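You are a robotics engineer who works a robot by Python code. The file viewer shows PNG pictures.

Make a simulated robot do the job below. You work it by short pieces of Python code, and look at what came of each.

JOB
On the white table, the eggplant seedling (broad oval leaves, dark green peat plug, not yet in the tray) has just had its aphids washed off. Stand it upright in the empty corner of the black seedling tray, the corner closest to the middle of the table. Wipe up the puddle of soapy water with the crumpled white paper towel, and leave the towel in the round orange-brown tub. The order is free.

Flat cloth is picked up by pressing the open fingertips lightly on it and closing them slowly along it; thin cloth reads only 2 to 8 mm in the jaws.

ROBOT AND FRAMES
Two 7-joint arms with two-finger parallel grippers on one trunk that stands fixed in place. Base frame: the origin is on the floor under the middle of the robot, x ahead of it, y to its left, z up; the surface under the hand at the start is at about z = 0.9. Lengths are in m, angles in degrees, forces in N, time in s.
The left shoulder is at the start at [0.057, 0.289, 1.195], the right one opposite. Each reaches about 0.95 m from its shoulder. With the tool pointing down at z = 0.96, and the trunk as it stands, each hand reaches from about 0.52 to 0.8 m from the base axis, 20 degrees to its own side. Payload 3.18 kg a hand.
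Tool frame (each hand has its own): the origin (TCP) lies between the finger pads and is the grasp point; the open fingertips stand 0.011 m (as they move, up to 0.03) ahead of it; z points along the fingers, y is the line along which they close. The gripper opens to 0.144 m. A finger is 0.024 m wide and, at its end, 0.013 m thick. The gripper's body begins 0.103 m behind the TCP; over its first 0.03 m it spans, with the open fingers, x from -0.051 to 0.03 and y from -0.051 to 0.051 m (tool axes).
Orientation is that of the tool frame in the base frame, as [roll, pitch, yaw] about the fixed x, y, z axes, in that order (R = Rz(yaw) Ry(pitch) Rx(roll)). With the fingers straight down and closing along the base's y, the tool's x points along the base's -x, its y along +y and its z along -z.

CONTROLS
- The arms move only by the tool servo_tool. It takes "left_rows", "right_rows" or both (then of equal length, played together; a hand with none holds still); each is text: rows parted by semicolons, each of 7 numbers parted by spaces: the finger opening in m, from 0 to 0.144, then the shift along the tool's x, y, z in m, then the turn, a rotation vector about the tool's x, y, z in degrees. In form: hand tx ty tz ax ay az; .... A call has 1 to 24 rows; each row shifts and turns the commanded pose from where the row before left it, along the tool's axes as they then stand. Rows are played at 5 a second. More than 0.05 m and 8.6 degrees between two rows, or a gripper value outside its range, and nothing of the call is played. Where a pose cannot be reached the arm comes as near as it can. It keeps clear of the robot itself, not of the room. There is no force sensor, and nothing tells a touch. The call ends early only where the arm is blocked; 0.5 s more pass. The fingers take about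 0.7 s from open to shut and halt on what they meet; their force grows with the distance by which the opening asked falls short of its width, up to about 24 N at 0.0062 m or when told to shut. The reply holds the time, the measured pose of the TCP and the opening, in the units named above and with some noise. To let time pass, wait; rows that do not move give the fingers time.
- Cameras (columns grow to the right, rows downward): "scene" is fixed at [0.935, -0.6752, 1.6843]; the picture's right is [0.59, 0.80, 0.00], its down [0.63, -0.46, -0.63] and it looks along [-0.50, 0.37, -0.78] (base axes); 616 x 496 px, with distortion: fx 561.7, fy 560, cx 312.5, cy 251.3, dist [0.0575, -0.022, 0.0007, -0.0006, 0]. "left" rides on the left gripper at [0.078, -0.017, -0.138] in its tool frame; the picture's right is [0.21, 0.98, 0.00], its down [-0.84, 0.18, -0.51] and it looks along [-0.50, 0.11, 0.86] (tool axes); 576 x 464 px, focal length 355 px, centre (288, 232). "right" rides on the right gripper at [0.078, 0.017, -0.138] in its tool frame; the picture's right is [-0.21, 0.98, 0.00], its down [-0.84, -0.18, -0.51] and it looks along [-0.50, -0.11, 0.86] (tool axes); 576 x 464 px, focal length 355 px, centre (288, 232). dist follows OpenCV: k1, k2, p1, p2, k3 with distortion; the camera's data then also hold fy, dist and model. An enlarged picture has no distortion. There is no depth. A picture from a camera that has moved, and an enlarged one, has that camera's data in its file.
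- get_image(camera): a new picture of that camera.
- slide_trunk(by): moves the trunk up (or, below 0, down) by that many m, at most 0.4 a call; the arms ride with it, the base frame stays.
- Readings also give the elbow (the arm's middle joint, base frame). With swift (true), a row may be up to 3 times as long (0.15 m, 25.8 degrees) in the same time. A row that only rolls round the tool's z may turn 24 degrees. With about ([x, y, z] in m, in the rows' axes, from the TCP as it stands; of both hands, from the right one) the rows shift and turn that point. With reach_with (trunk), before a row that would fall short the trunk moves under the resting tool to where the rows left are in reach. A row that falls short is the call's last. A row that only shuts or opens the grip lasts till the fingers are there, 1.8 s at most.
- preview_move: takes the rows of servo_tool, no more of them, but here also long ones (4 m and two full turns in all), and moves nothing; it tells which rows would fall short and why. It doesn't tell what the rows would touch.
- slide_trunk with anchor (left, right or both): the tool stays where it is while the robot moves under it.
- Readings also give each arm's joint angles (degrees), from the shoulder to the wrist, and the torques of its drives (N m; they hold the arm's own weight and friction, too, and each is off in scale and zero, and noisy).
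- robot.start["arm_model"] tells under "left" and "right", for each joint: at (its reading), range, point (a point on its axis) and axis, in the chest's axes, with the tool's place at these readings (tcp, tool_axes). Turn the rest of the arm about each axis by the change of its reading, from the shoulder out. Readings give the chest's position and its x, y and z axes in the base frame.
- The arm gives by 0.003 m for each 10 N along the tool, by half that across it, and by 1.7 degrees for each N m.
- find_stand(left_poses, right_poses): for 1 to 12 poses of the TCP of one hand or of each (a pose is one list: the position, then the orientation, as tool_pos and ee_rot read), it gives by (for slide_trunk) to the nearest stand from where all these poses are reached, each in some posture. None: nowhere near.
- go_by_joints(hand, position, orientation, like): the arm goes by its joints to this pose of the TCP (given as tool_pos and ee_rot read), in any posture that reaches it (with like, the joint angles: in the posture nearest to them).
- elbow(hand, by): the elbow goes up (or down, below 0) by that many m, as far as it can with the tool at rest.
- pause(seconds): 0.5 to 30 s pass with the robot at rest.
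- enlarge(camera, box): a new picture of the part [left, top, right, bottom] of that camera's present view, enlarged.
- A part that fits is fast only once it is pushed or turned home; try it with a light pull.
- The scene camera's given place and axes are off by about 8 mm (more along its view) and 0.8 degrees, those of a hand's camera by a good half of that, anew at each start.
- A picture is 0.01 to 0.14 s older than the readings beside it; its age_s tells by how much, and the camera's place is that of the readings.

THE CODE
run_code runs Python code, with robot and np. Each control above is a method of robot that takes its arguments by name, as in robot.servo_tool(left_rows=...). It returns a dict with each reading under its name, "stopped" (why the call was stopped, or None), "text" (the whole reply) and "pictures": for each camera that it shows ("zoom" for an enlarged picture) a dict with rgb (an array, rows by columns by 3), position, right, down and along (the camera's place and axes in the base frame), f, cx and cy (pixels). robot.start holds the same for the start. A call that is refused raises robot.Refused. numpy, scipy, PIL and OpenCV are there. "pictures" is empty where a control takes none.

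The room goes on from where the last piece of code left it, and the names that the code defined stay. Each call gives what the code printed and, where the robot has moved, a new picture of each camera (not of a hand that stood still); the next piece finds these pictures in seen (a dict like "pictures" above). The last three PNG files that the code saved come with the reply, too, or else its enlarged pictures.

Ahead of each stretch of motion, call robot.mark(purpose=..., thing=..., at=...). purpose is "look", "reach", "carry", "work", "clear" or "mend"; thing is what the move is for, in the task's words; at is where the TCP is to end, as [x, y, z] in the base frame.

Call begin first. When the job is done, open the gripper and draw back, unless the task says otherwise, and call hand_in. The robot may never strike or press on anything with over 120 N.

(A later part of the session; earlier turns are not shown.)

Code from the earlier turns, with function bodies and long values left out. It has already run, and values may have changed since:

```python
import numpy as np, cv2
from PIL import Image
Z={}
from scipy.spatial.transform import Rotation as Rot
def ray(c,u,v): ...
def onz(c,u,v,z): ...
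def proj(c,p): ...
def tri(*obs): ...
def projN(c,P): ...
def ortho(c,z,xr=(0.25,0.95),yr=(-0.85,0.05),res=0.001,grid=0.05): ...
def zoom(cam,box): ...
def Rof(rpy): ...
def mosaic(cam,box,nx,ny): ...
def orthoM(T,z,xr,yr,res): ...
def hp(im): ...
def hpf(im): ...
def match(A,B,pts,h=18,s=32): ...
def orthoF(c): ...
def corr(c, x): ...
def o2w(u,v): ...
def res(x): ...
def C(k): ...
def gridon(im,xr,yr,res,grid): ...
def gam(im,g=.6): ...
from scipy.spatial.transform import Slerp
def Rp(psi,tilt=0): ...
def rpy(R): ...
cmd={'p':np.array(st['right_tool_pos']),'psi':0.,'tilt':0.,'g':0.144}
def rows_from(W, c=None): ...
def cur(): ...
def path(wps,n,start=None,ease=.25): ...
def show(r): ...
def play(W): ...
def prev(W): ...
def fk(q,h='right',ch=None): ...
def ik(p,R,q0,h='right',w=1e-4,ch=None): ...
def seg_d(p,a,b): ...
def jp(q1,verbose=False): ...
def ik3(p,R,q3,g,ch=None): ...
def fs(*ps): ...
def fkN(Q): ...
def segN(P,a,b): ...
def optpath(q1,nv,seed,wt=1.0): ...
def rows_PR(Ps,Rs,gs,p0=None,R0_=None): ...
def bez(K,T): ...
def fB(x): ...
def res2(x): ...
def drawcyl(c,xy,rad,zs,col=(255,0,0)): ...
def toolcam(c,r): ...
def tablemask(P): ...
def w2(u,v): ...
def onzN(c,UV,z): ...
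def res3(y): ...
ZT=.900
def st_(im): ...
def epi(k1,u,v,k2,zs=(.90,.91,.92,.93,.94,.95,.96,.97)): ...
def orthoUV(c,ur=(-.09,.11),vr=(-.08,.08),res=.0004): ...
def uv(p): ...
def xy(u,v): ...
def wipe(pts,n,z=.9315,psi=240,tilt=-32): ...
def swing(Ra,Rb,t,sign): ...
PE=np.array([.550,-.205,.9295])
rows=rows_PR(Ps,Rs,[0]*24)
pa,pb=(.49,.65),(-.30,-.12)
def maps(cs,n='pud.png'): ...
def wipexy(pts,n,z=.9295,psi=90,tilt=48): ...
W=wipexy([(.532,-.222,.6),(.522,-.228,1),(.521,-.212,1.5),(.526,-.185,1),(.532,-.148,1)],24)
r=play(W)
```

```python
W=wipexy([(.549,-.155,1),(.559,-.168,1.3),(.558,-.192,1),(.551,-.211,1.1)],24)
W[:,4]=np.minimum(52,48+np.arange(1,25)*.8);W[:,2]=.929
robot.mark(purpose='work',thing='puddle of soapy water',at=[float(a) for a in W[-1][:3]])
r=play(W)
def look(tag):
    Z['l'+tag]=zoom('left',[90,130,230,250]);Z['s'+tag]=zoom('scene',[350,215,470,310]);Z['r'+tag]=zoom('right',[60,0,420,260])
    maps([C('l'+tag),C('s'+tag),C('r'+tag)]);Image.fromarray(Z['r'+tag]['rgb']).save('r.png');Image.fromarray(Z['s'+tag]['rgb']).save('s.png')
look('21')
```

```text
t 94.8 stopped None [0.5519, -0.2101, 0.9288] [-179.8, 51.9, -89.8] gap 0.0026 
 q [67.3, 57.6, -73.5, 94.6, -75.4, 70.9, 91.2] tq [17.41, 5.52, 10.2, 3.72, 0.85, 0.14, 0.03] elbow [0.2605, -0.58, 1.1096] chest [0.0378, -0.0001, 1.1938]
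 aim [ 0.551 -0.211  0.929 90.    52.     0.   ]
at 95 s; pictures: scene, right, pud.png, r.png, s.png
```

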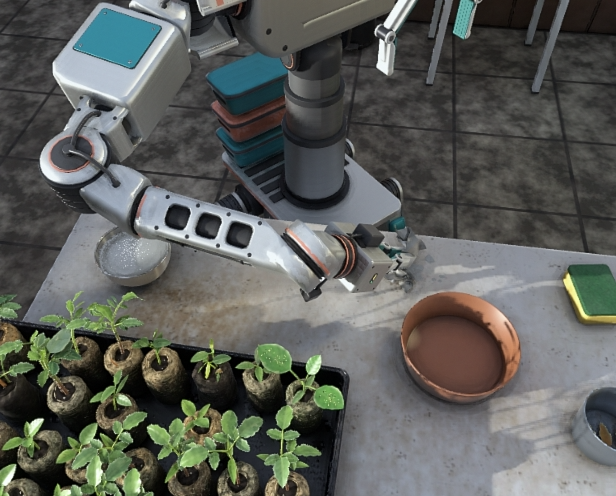

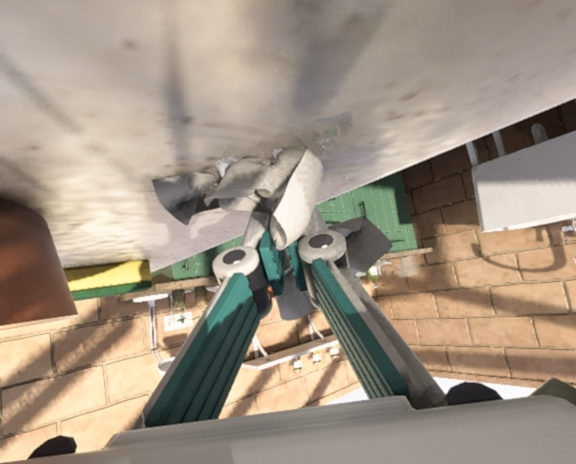

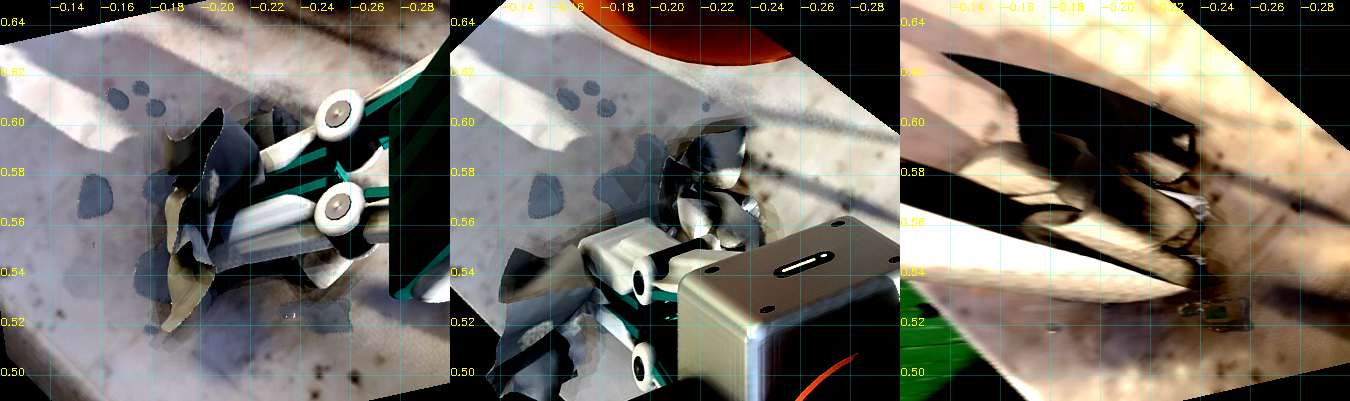

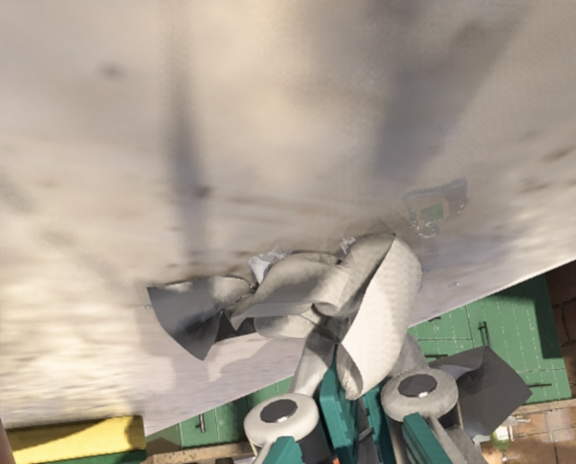

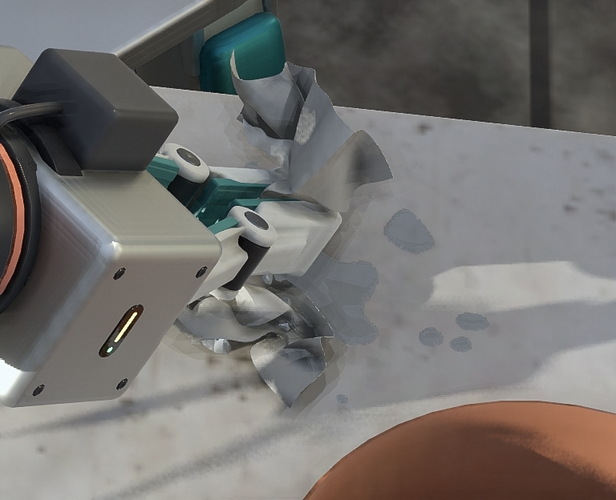

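```python
W=wipexy([(.530,-.218,.7),(.512,-.221,1.8),(.509,-.207,1.6),(.515,-.167,.45),(.522,-.164,1.2)],24,z=.929,tilt=52)
robot.mark(purpose='work',thing='puddle of soapy water',at=[.59,-.15,.929])
r=play(W)
W=wipexy([(.55,-.166,1),(.578,-.165,1),(.588,-.152,.8)],24,z=.929,tilt=52)
r=play(W);look('22')
```

```text
t 100.2 stopped None [0.5238, -0.1646, 0.9305] [-179.9, 52.0, -90.0] gap 0.0026 
 q [67.6, 56.9, -75.5, 103.0, -77.7, 63.4, 101.8] tq [18.32, 3.7, 10.24, 3.59, 0.57, -0.07, 0.08] elbow [0.2611, -0.5794, 1.1102] chest [0.0378, -0.0001, 1.1936]
 aim [ 0.522 -0.164  0.929 90.    52.     0.   ]
t 105.4 stopped None [0.5903, -0.1524, 0.9305] [-179.9, 52.0, -90.0] gap 0.0026 
 q [70.7, 47.6, -75.7, 88.0, -77.4, 69.3, 95.6] tq [20.88, 2.54, 10.47, 3.58, 0.56, -0.18, 0.12] elbow [0.3101, -0.5359, 1.1002] chest [0.038, -0.0001, 1.1935]
 aim [ 0.588 -0.152  0.929 90.    52.     0.   ]
at 105 s; pictures: scene, right, pud.png, r.png, s.png
```

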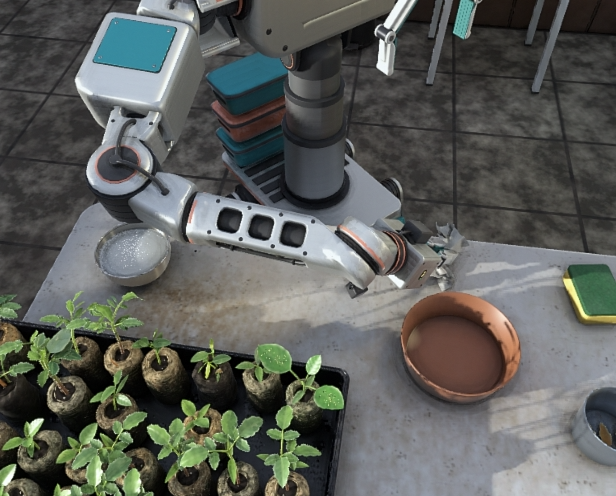

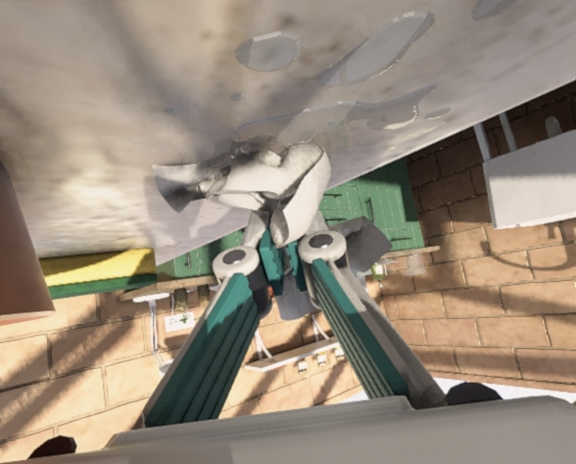

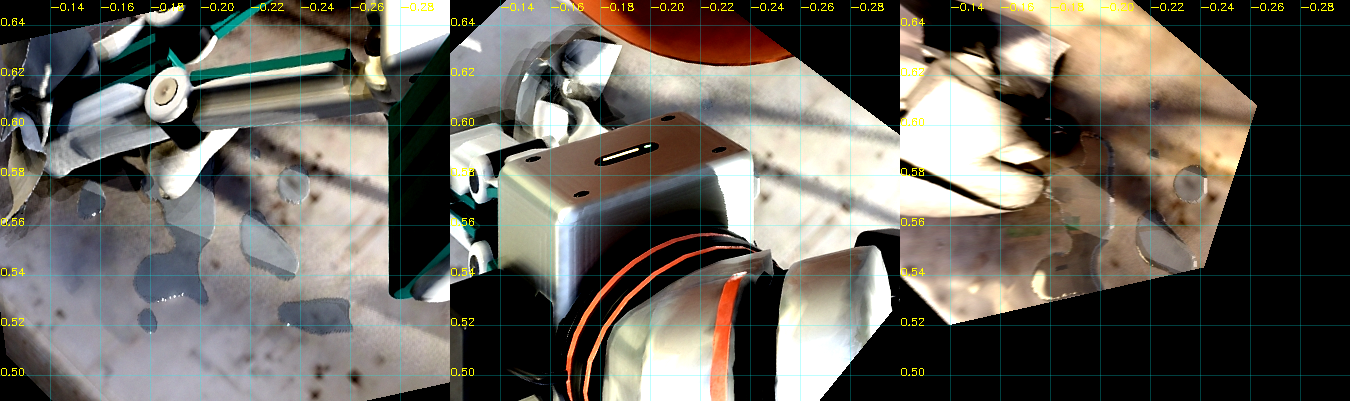

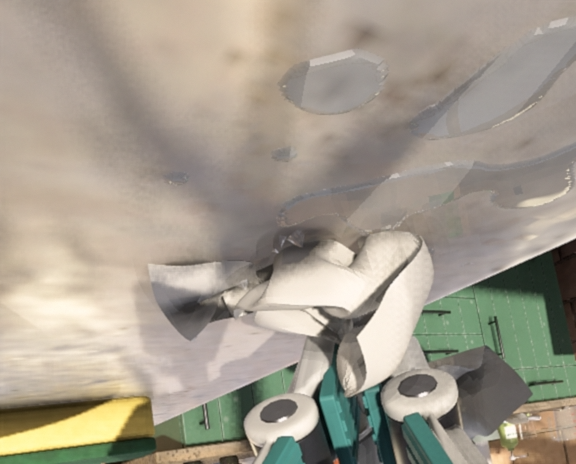

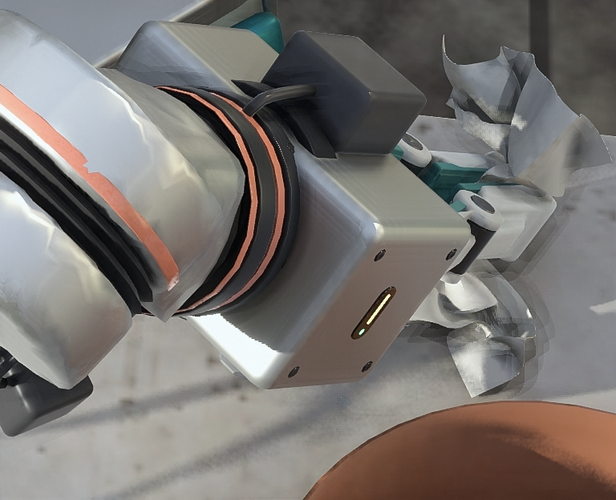

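```python
r22=r
Z['rA']=zoom('right',[145,110,345,250]);Z['sA']=zoom('scene',[405,225,485,300]);Z['lA']=zoom('left',[130,165,225,245])
```

```text
at 105 s; pictures: 205_zoom.png, 206_zoom.png, 207_zoom.png
```

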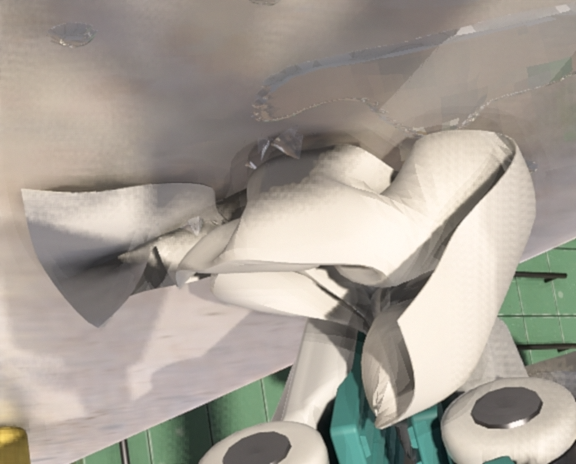

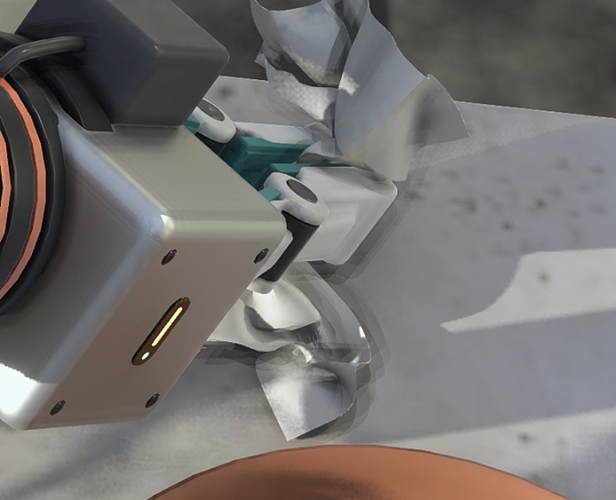

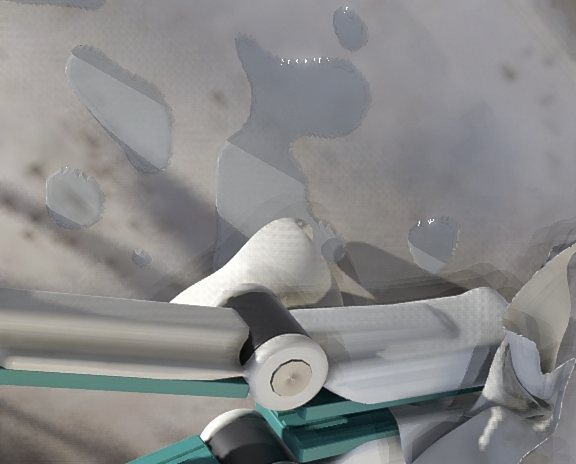

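```python
pT=np.array(r22['right_tool_pos']);RT=Rof(r22['right_ee_rot'])
def T_(P): return RT.T@(P-pT)
for nm,ob in (('lobe',[('rA',515,138),('lA',303,224)]),('f3',[('rA',385,428),('lA',170,302)]),('f1',[('rA',22,188),('sA',288,441)]),('f2',[('rA',100,326),('sA',256,357)]),('edge',[('rA',180,280),('sA',250,300)])):
    P,e=tri(*[(C(k),u,v) for k,u,v in ob]);print(nm,P,e,'tool',T_(P))
for uv_ in ((275,150),(355,145),(460,130)): print(uv_,[ (onz(C('rA'),*uv_,z)-pT)[:2] for z in (.9,.905)])
epi('lA',280,218,'rA',(.9,.905,.91,.915,.92));epi('lA',332,280,'rA',(.9,.905,.91,.915,.92));epi('lA',215,275,'rA',(.9,.91,.92,.93,.94))
print('cam',C('rA')['position'])
```

```text
lobe [ 0.5671 -0.1844  0.9064] [0.0009 0.0009] tool [ 0.0387  0.0231 -0.0105]
f3 [ 0.5814 -0.2048  0.9392] [0.0057 0.0057] tool [ 0.0254  0.0088 -0.0467]
f1 [ 0.6319 -0.1883  0.8999] [0.0003 0.0003] tool [ 0.0462 -0.0417 -0.0094]
f2 [ 0.62   -0.1929  0.9231] [0.0016 0.0016] tool [ 0.0308 -0.0297 -0.0273]
edge [ 0.6089 -0.1824  0.9191] [0.0058 0.0058] tool [ 0.0274 -0.0187 -0.0166]
(275, 150) [array([ 0.0079, -0.0301]), array([ 0.0053, -0.0422])]
(355, 145) [array([-0.0024, -0.026 ]), array([-0.004 , -0.0385])]
(460, 130) [array([-0.017 , -0.0233]), array([-0.0172, -0.0361])]
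[(0.9, (465, 81)), (0.905, (495, 118)), (0.91, (524, 155)), (0.915, (553, 191)), (0.92, (582, 227))]
[(0.9, (376, 140)), (0.905, (403, 173)), (0.91, (431, 205)), (0.915, (458, 238)), (0.92, (486, 270))]
[(0.9, (298, 65)), (0.91, (367, 146)), (0.92, (435, 226)), (0.93, (503, 305)), (0.94, (571, 384))]
cam [ 0.5707 -0.3123  0.9535]
at 105 s; pictures: none, as the robot has not moved
```

```python
def Rr(rho,tilt=52,psi=90): return Rot.from_euler('y',rho,degrees=True).as_matrix()@Rp(psi,tilt)
cmdR=Rp(90,52)
def play2(Ps,Rs,gs=None,preview=False):
    global cmdR
    gs=[0]*len(Ps) if gs is None else gs
    rows=rows_PR(Ps,Rs,gs,p0=cmd['p'].copy(),R0_=cmdR);A=np.array([[float(a) for a in r_.split()] for r_ in rows])
    print('max step',np.linalg.norm(A[:,1:4],axis=1).max().round(4),np.linalg.norm(A[:,4:],axis=1).max().round(2))
    if preview:
        pv=robot.preview_move(right_rows='; '.join(rows))['text'];print(pv)
        if 'every row is in reach' not in pv: return None
    r=robot.servo_tool(right_rows='; '.join(rows));cmd['p']=np.array(Ps[-1],float);cmdR=Rs[-1];cmd['g']=gs[-1];show(r);print(' aim',cmd['p']);return r
for rho in (0,-18):
    R=Rr(rho);print(rho,[round(float((R@p)[2]+.929-.9),4) for p in ([.10,.035,-.132],[.03,.055,-.103],[.012,.0145,.028],[.017,.03,-.035],[.0387,.0231,-.0105],[.045,-.008,-.002],[.0462,-.0417,-.0094])],R@[.0387,.0231,-.0105])
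W=wipexy([(.597,-.160,.7),(.575,-.161,1),(.548,-.159,1.2)],24,z=.929,tilt=52)
robot.mark(purpose='work',thing='puddle of soapy water',at=[float(a) for a in W[-1][:3]])
r=play2(list(W[:,:3]),[Rr(-min(18,4.5*(i+1))) for i in range(24)],preview=True);look('23')
```

```text
0 [0.0315, 0.0688, 0.0023, 0.0372, 0.005, -0.0052, -0.0016] [-0.0231 -0.0321 -0.024 ]
-18 [0.0205, 0.0498, -0.0009, 0.0275, -0.001, -0.0011, 0.0128] [-0.0145 -0.0321 -0.03  ]
max step 0.0038 4.5
every row is in reach
t 110.6 stopped None [0.5501, -0.1594, 0.9296] [-152.3, 48.7, -68.3] gap 0.0026 
 q [63.7, 58.3, -72.8, 107.1, -83.0, 50.2, 98.1] tq [16.2, 5.64, 10.12, 3.72, 0.41, -0.57, 0.11] elbow [0.2542, -0.5808, 1.0984] chest [0.0379, -0.0001, 1.1936]
 aim [ 0.548 -0.159  0.929]
at 111 s; pictures: scene, right, pud.png, r.png, s.png
```

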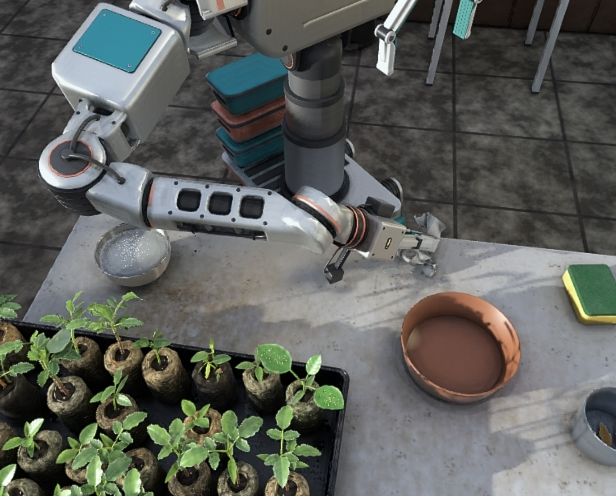

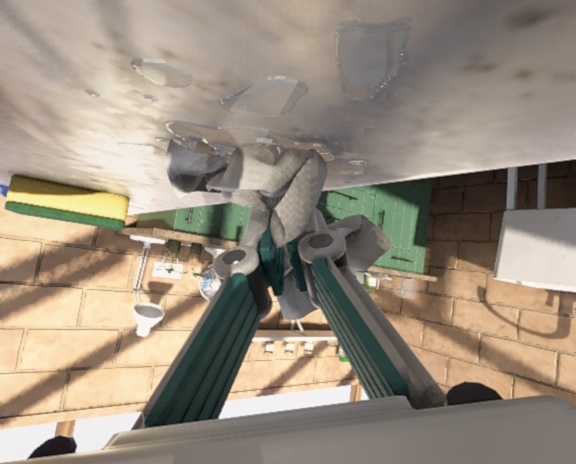

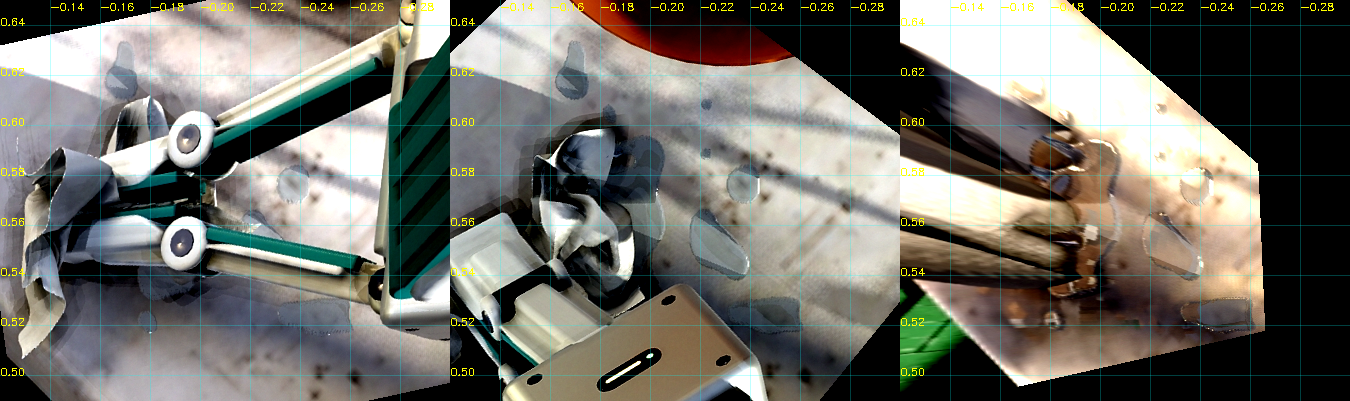

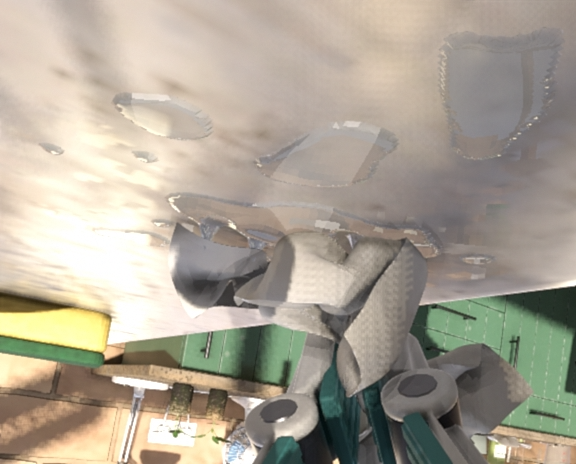

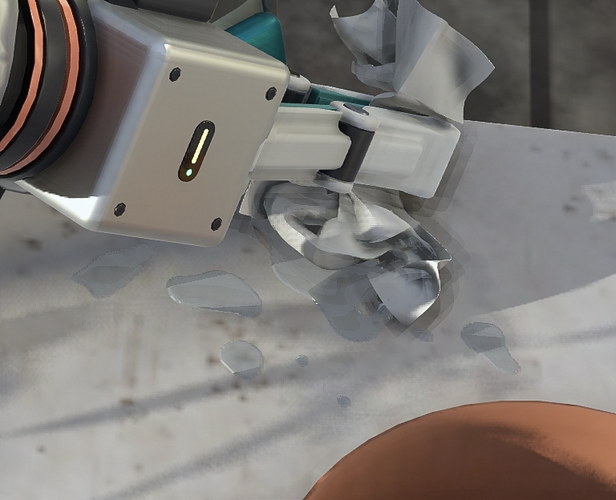

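```python
b0=zoom('right',[150,100,390,220]);c0=zoom('scene',[385,240,450,295])
r=robot.pause(seconds=4);show(r)
b1=zoom('right',[150,100,390,220]);c1=zoom('scene',[385,240,450,295])
Image.fromarray(np.vstack([np.hstack([b0['rgb'],b1['rgb']]),np.hstack([c0['rgb'][:,:576],c1['rgb'][:,:576]])])).save('cmp.png')
```

```text
t 114.6 stopped None [0.5501, -0.1596, 0.9295] [-152.3, 48.8, -68.4] gap 0.0026 
 q [63.7, 58.3, -72.8, 107.1, -82.9, 50.2, 98.1] tq [16.69, 4.9, 10.53, 4.24, 0.37, -0.48, 0.14] elbow [0.2513, -0.5829, 1.1006] chest [0.0379, -0.0001, 1.1935]
at 115 s; pictures: scene, cmp.png
```

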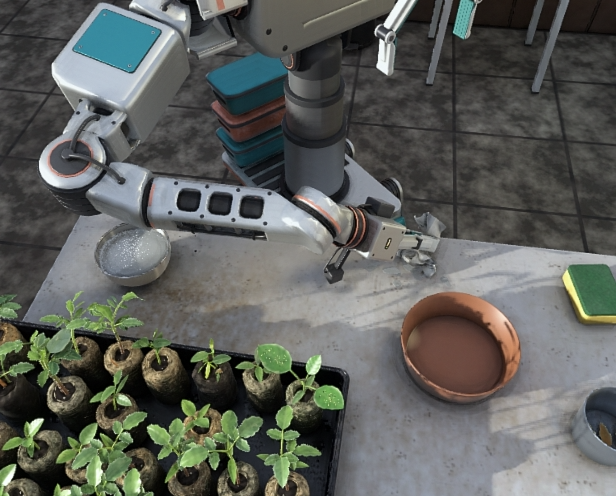

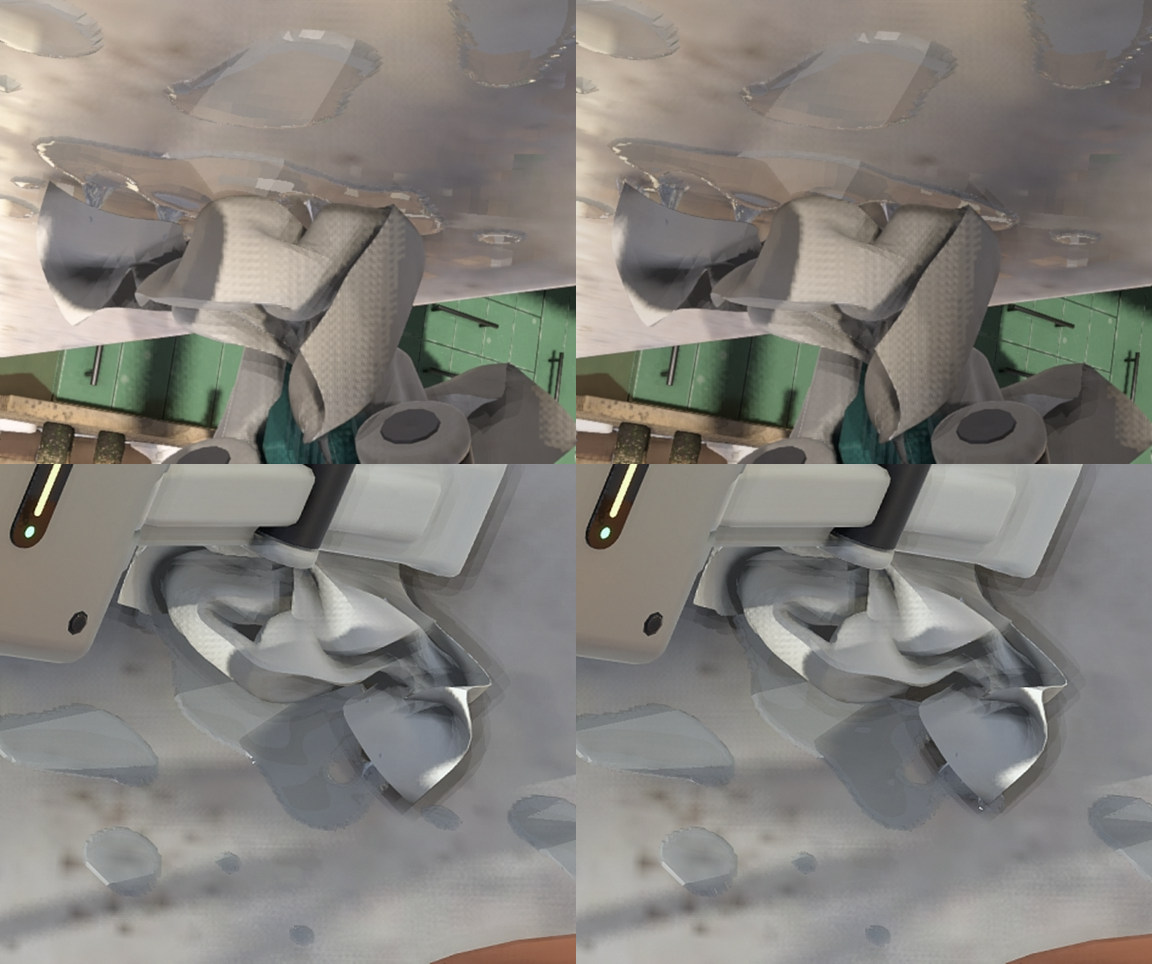

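```python
def slerp(Ra,Rb,ts): return list(Slerp([0,1],Rot.from_matrix([Ra,Rb]))(np.clip(ts,0,1)).as_matrix())
def ease(n):
    t=np.arange(1,n+1)/n;return t*t*(3-2*t)
p0=cmd['p'].copy();p1=np.array([.565,-.198,.935]);p2=np.array([.565,-.215,.995])
e=ease(8);Ps=[p0+(p1-p0)*t+[0,0,.005*np.sin(np.pi*t)] for t in e];Rs=slerp(cmdR,Rp(90,22),e);gs=[0]*8
Ps+=[p1];Rs+=[Rp(90,22)];gs+=[.05]
e=ease(6);Ps+=[np.r_[p1[:2]+(p2-p1)[:2]*t,p1[2]+(p2-p1)[2]*t] for t in e];Rs+=slerp(Rp(90,22),Rp(90,0),e);gs+=[.05]*6
robot.mark(purpose='mend',thing='crumpled white paper towel',at=[float(a) for a in p2])
r=play2(Ps,Rs,gs,preview=True)
Z['l24']=zoom('left',[90,130,230,250]);Z['s24']=zoom('scene',[350,215,470,310]);Z['r24']=zoom('right',[130,40,450,300])
```

```text
max step 0.015 6.4
every row is in reach
t 118.5 stopped None [0.5647, -0.2149, 0.9973] [-179.9, 0.0, -90.1] gap 0.0496 
 q [103.9, 37.0, -99.3, 95.5, -113.7, 105.5, 114.3] tq [22.5, -1.3, 9.33, -1.4, -0.3, 0.23, 0.07] elbow [0.3597, -0.4822, 1.2572] chest [0.0367, -0.0, 1.1986]
 aim [ 0.565 -0.215  0.995]
at 118 s; pictures: scene, right, 222_zoom.png, 223_zoom.png, 224_zoom.png
```

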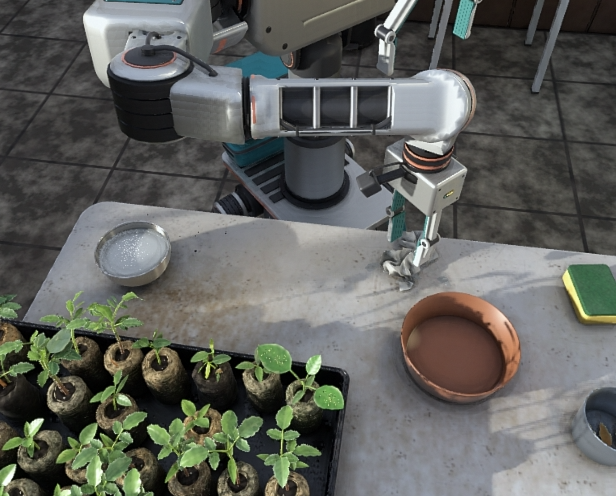

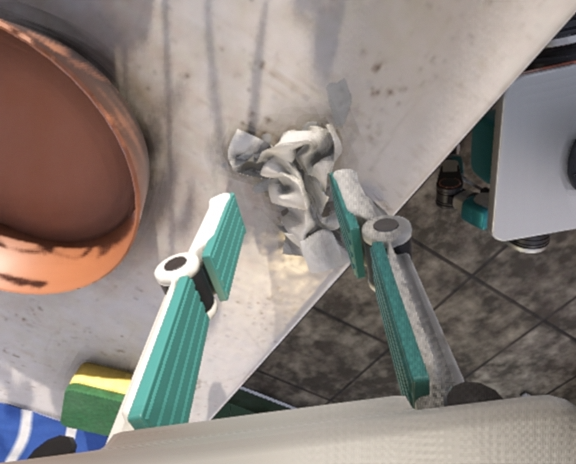

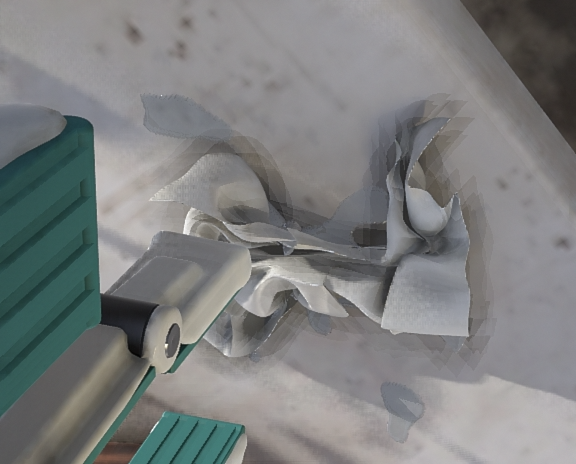

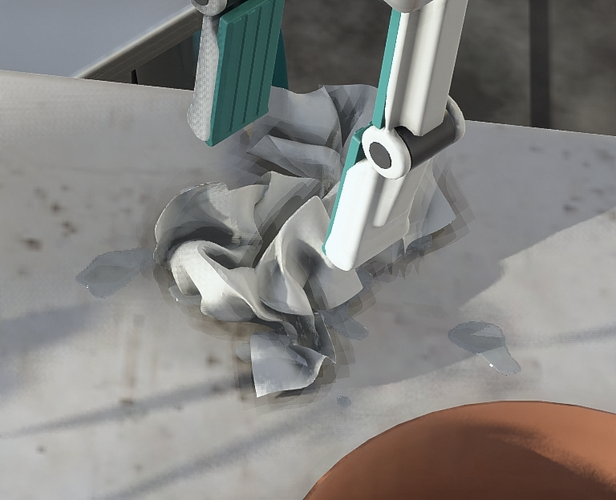

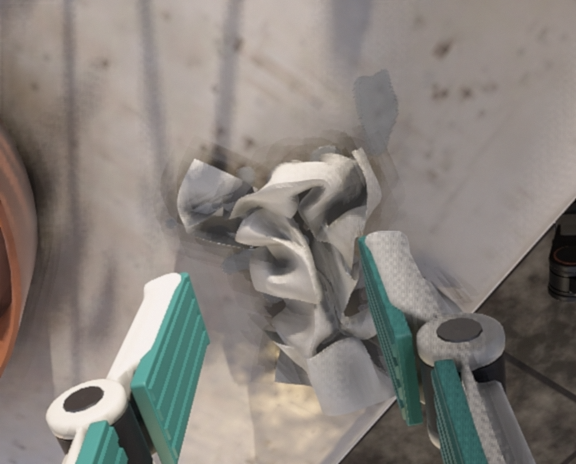

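```python
for nm,ob in (('f3',[('l24',150,201),('r24',358,148)]),('tipA',[('s24',362,290),('l24',348,316)]),('flap',[('s24',257,397),('r24',195,158)]),('ridge',[('s24',318,196),('r24',318,300)]),('rear',[('s24',456,217),('l24',468,337)]),('e',[('s24',202,314),('r24',232,213)])):
    print(nm,tri(*[(C(k),u,v) for k,u,v in ob]))
Image.fromarray(np.vstack([np.hstack([gridon(orthoM([C(k)],z,pa,pb,.0004),pa,pb,.0004,.02) for k in ('l24','s24','r24')]) for z in (.905,.925)])).save('pud.png')
```

```text
f3 (array([ 0.536 , -0.2437,  0.9368]), array([0.0008, 0.0008]))
tipA (array([ 0.582 , -0.1898,  0.9048]), array([0.0003, 0.0003]))
flap (array([ 0.5919, -0.2448,  0.9028]), array([0.0003, 0.0003]))
ridge (array([ 0.5577, -0.1924,  0.9317]), array([0.0002, 0.0002]))
rear (array([ 0.5799, -0.1473,  0.9087]), array([0.0008, 0.0008]))
e (array([ 0.5745, -0.2434,  0.9355]), array([0.0116, 0.0116]))
at 118 s; pictures: pud.png
```

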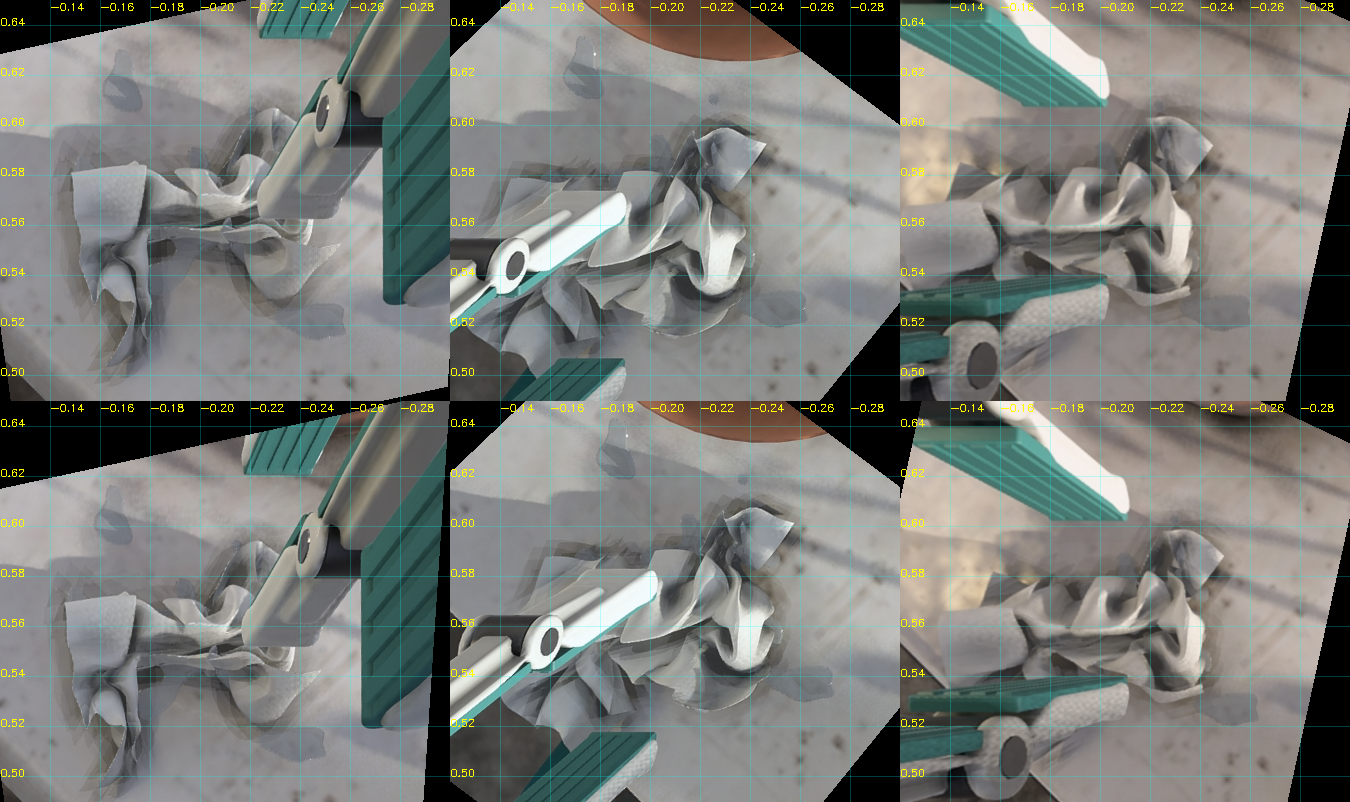

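```python
Q_=[.555,-.226]
Ps=[[.561,-.219,.993],[.557,-.224,.987],[*Q_,.980],[*Q_,.972],[*Q_,.964],[*Q_,.956],[*Q_,.949],[*Q_,.943],[*Q_,.938],[*Q_,.9345],[*Q_,.9325],[*Q_,.9315]]
robot.mark(purpose='work',thing='puddle of soapy water',at=Ps[-1])
r=play2(Ps,[Rp(90,0)]*len(Ps),[.03]+[.012]*(len(Ps)-1))
def look2(tag):
    Z['l'+tag]=zoom('left',[90,130,230,250]);Z['s'+tag]=zoom('scene',[350,215,470,310]);Z['r'+tag]=zoom('right',[130,60,450,320])
look2('25')
```

```text
max step 0.0088 0.0
t 121.1 stopped None [0.556, -0.2268, 0.9333] [-179.9, 0.0, -90.1] gap 0.0112 
 q [97.7, 39.4, -100.2, 98.6, -117.0, 99.8, 118.0] tq [20.53, -0.07, 9.31, 1.18, -0.3, 0.08, 0.16] elbow [0.3554, -0.4939, 1.2212] chest [0.0367, -0.0001, 1.1986]
 aim [ 0.555  -0.226   0.9315]
at 121 s; pictures: scene, right, 227_zoom.png, 228_zoom.png, 229_zoom.png
```

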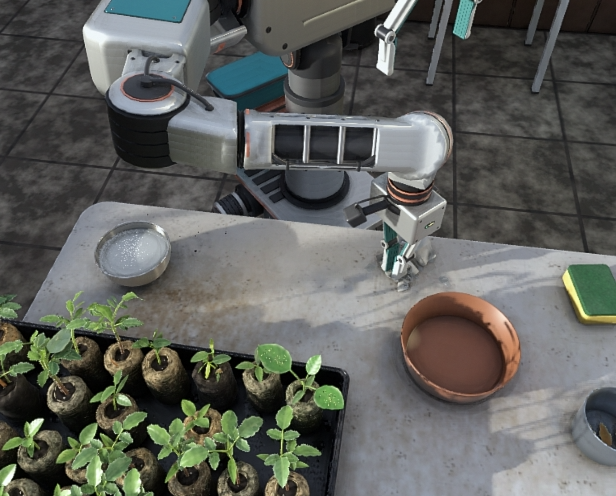

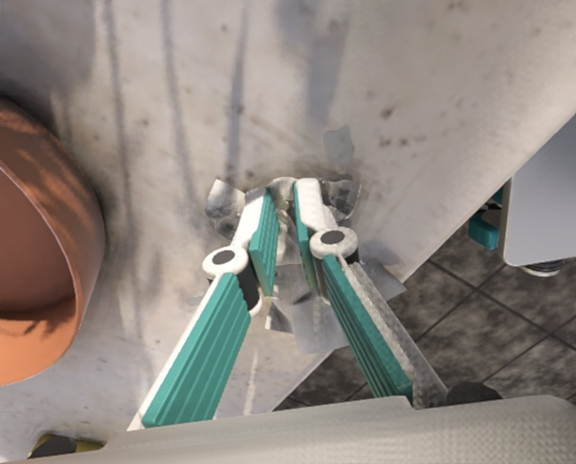

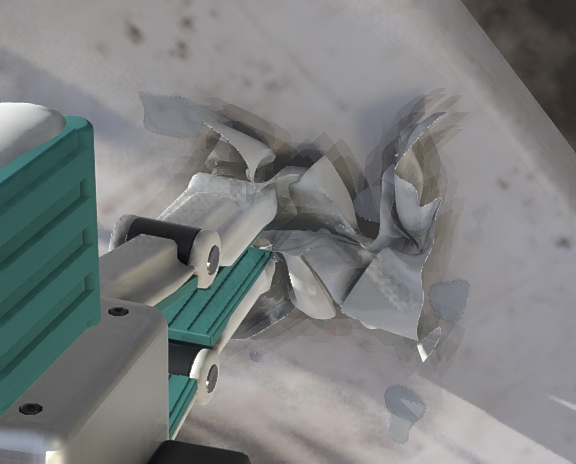

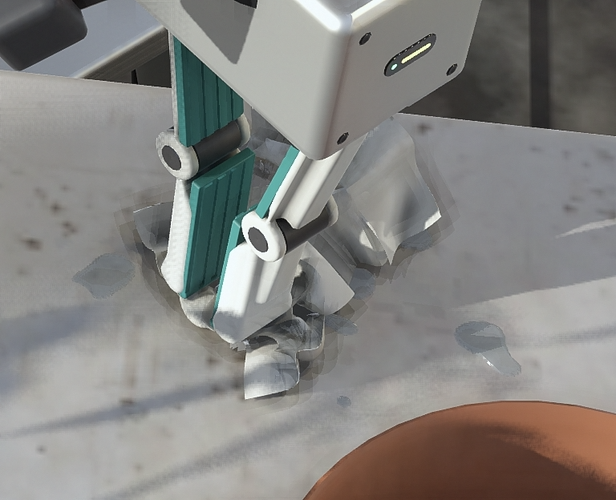

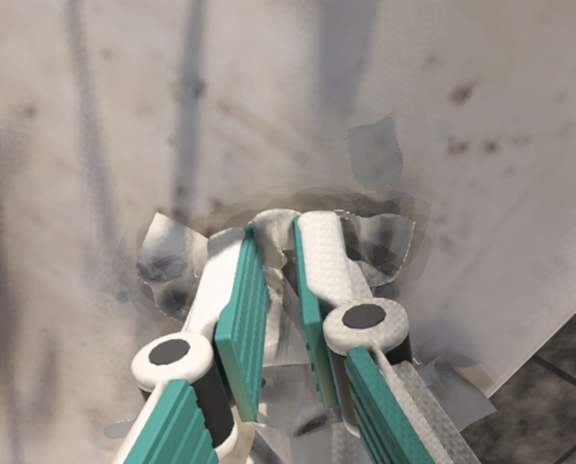

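```python
def slide(pts,n,psi0,psi1=None,z=.9312,g=.012):
    W=wipexy(pts,n,z=z);psi1=psi0 if psi1 is None else psi1
    return play2(list(W[:,:3]),[Rp(psi0+(psi1-psi0)*t,0) for t in np.arange(1,n+1)/n],[g]*n)
robot.mark(purpose='work',thing='puddle of soapy water',at=[.522,-.252,.9312])
r=slide([(.562,-.233,1),(.548,-.238,1),(.53,-.243,1),(.521,-.254,1.3)],22,90)
look2('26');maps([C('l26'),C('s26'),C('r26')]);Image.fromarray(Z['s26']['rgb']).save('s.png');Image.fromarray(Z['r26']['rgb']).save('r.png')
```

```text
max step 0.0028 0.0
t 126.1 stopped None [0.523, -0.2551, 0.9315] [-179.9, 0.0, -90.1] gap 0.0112 
 q [98.1, 46.1, -100.4, 106.9, -118.2, 99.9, 119.6] tq [20.06, -1.38, 9.33, 1.17, -0.25, 0.13, 0.08] elbow [0.3306, -0.53, 1.2227] chest [0.0367, -0.0001, 1.1986]
 aim [ 0.521  -0.254   0.9312]
at 126 s; pictures: scene, right, pud.png, s.png, r.png
```

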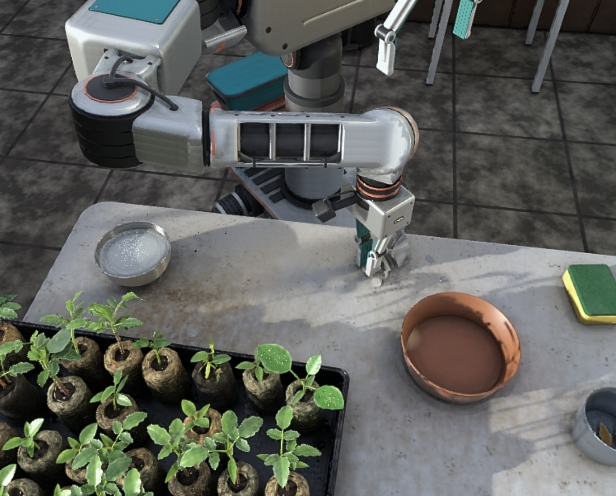

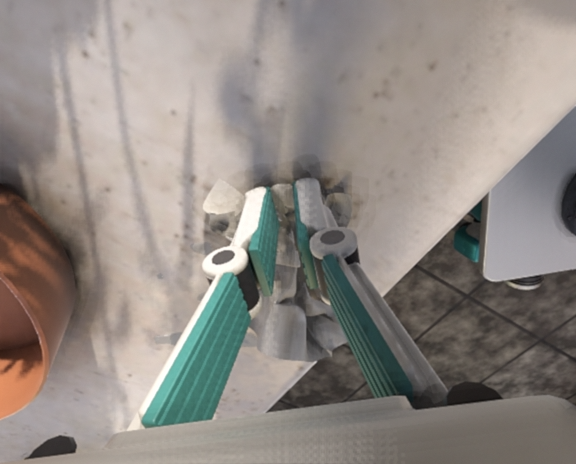

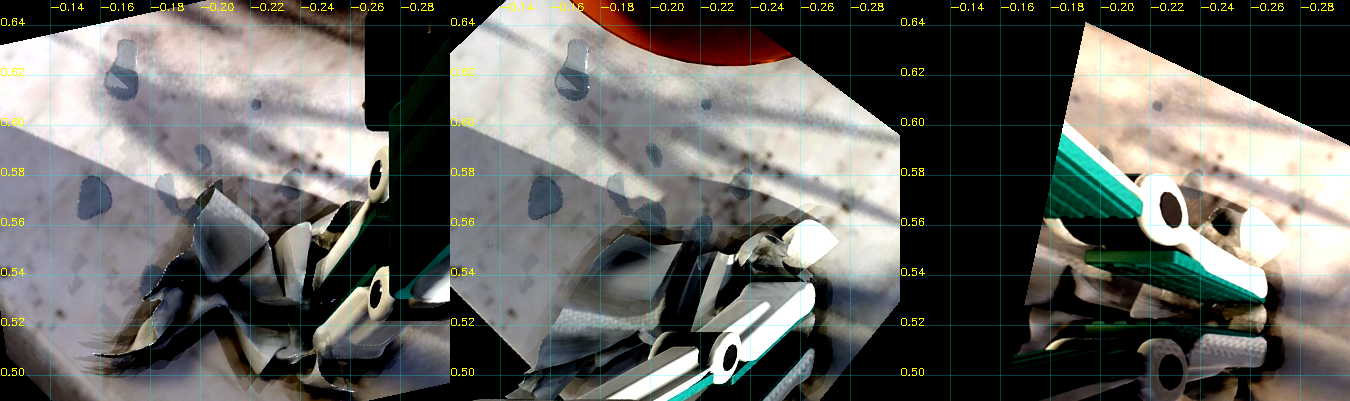

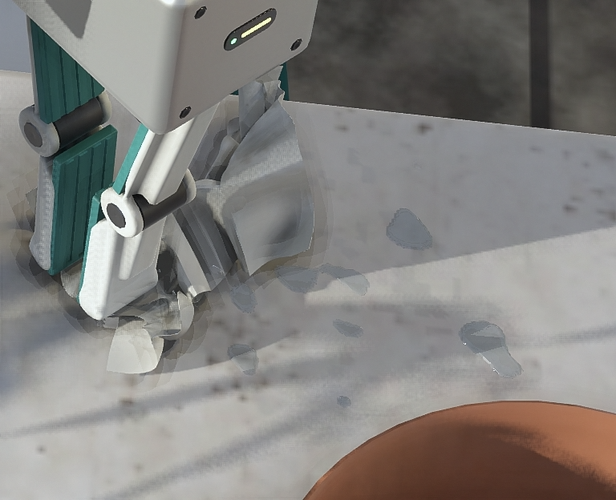

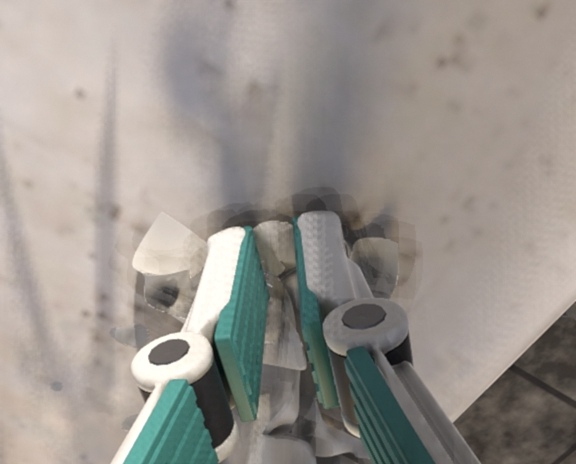

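```python
robot.mark(purpose='work',thing='puddle of soapy water',at=[.533,-.182,.9305])
r=slide([(.548,-.241,.5),(.573,-.237,1),(.570,-.229,1.5),(.559,-.221,1.3),(.562,-.203,1.3)],24,90,z=.9305)
r=slide([(.584,-.200,1),(.575,-.187,1.2),(.553,-.185,1),(.533,-.182,1.2)],24,90,z=.9305)
def look3(tag):
    look2(tag);maps([C('l'+tag),C('s'+tag),C('r'+tag)]);Image.fromarray(Z['s'+tag]['rgb']).save('s.png');Image.fromarray(Z['r'+tag]['rgb']).save('r.png')
look3('27')
```

```text
max step 0.0079 0.0
t 131.3 stopped None [0.5638, -0.2041, 0.9312] [-179.9, 0.0, -90.1] gap 0.0112 
 q [96.7, 35.9, -99.2, 96.1, -117.5, 100.2, 118.9] tq [21.34, -1.55, 10.09, 0.44, -0.11, -0.06, 0.08] elbow [0.3689, -0.4777, 1.2196] chest [0.0366, -0.0002, 1.1986]
 aim [ 0.562  -0.203   0.9305]
max step 0.0036 0.0
t 136.7 stopped None [0.5363, -0.1825, 0.933] [-179.9, 0.0, -90.1] gap 0.0112 
 q [97.6, 35.4, -99.3, 101.8, -117.4, 100.0, 125.1] tq [21.92, -0.88, 9.33, -0.04, -0.17, 0.03, 0.08] elbow [0.3678, -0.4755, 1.2242] chest [0.0376, 0.0002, 1.1957]
 aim [ 0.533  -0.182   0.9305]
at 137 s; pictures: scene, right, pud.png, s.png, r.png
```

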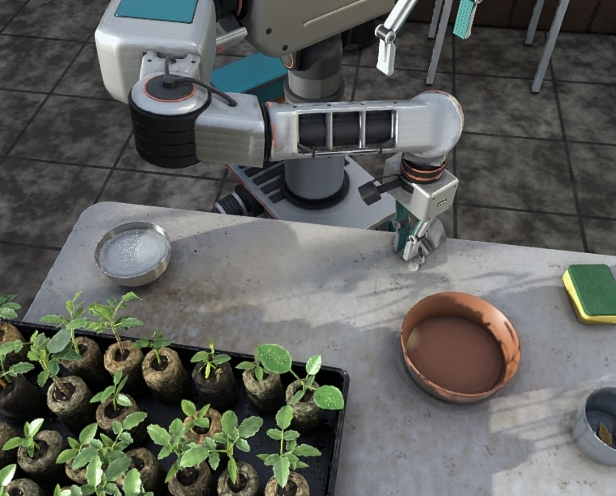

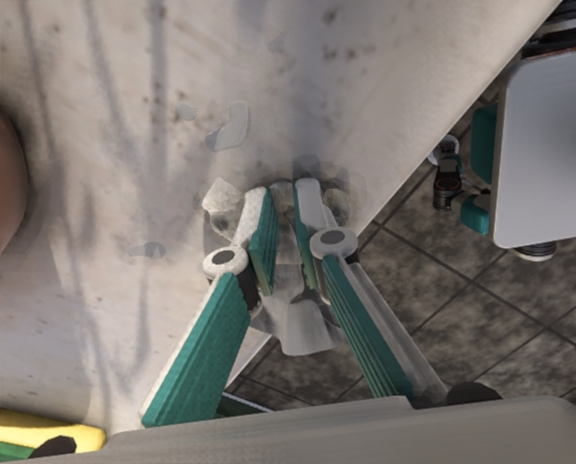

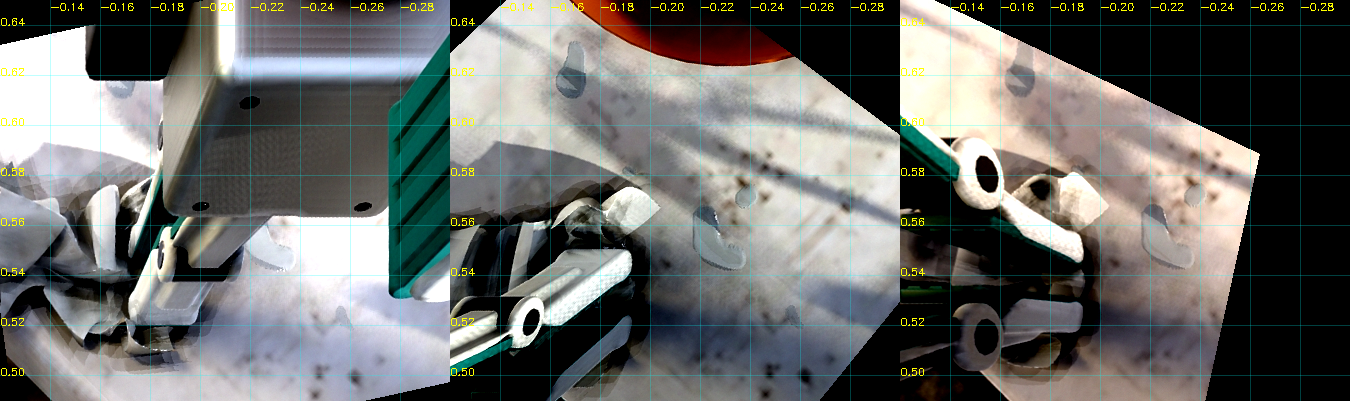

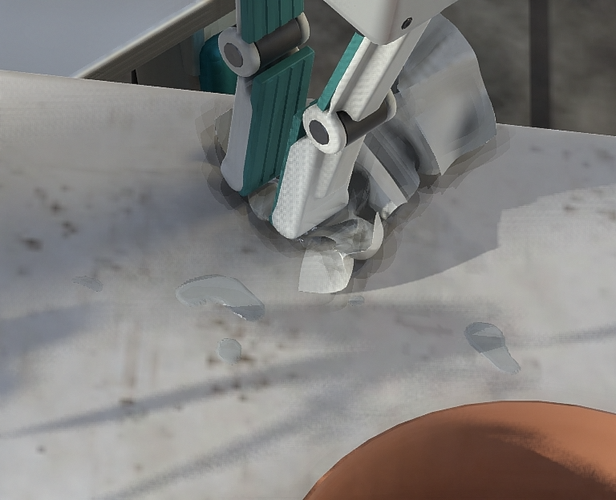

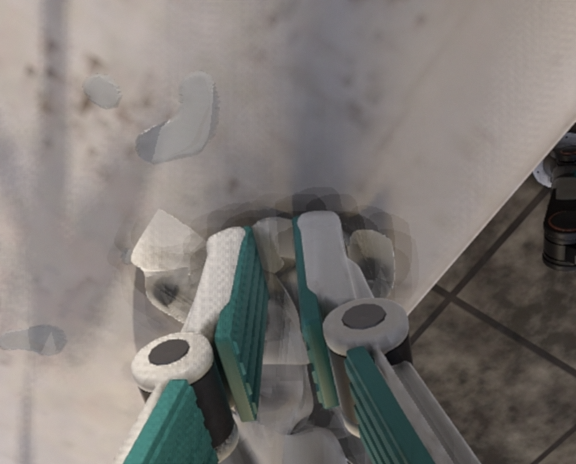

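```python
robot.mark(purpose='work',thing='puddle of soapy water',at=[.548,-.23,.9305])
r=slide([(.556,-.166,.5),(.578,-.160,1.3),(.604,-.166,.5),(.626,-.169,2.2)],24,90,z=.9305)
r=slide([(.616,-.175,1.6),(.572,-.218,.3),(.556,-.223,2),(.548,-.233,2.6)],24,90,z=.9305)
look3('28')
```

```text
max step 0.0088 0.0
t 142.0 stopped None [0.6275, -0.1698, 0.9315] [180.0, 0.0, -90.1] gap 0.0112 
 q [96.7, 25.0, -100.1, 77.8, -114.6, 100.0, 111.3] tq [24.41, 0.45, 9.25, 0.48, -0.41, -0.07, 0.01] elbow [0.3969, -0.4146, 1.2171] chest [0.0373, 0.0001, 1.1957]
 aim [ 0.626  -0.169   0.9305]
max step 0.0144 0.0
t 147.2 stopped None [0.5516, -0.2341, 0.93] [-179.9, 0.0, -90.1] gap 0.0114 
 q [98.0, 40.9, -100.3, 100.3, -117.1, 99.7, 118.1] tq [21.07, -0.4, 9.44, 0.72, -0.22, 0.16, 0.11] elbow [0.352, -0.5062, 1.2202] chest [0.0374, 0.0001, 1.1957]
 aim [ 0.548  -0.233   0.9305]
at 147 s; pictures: scene, right, pud.png, s.png, r.png
```

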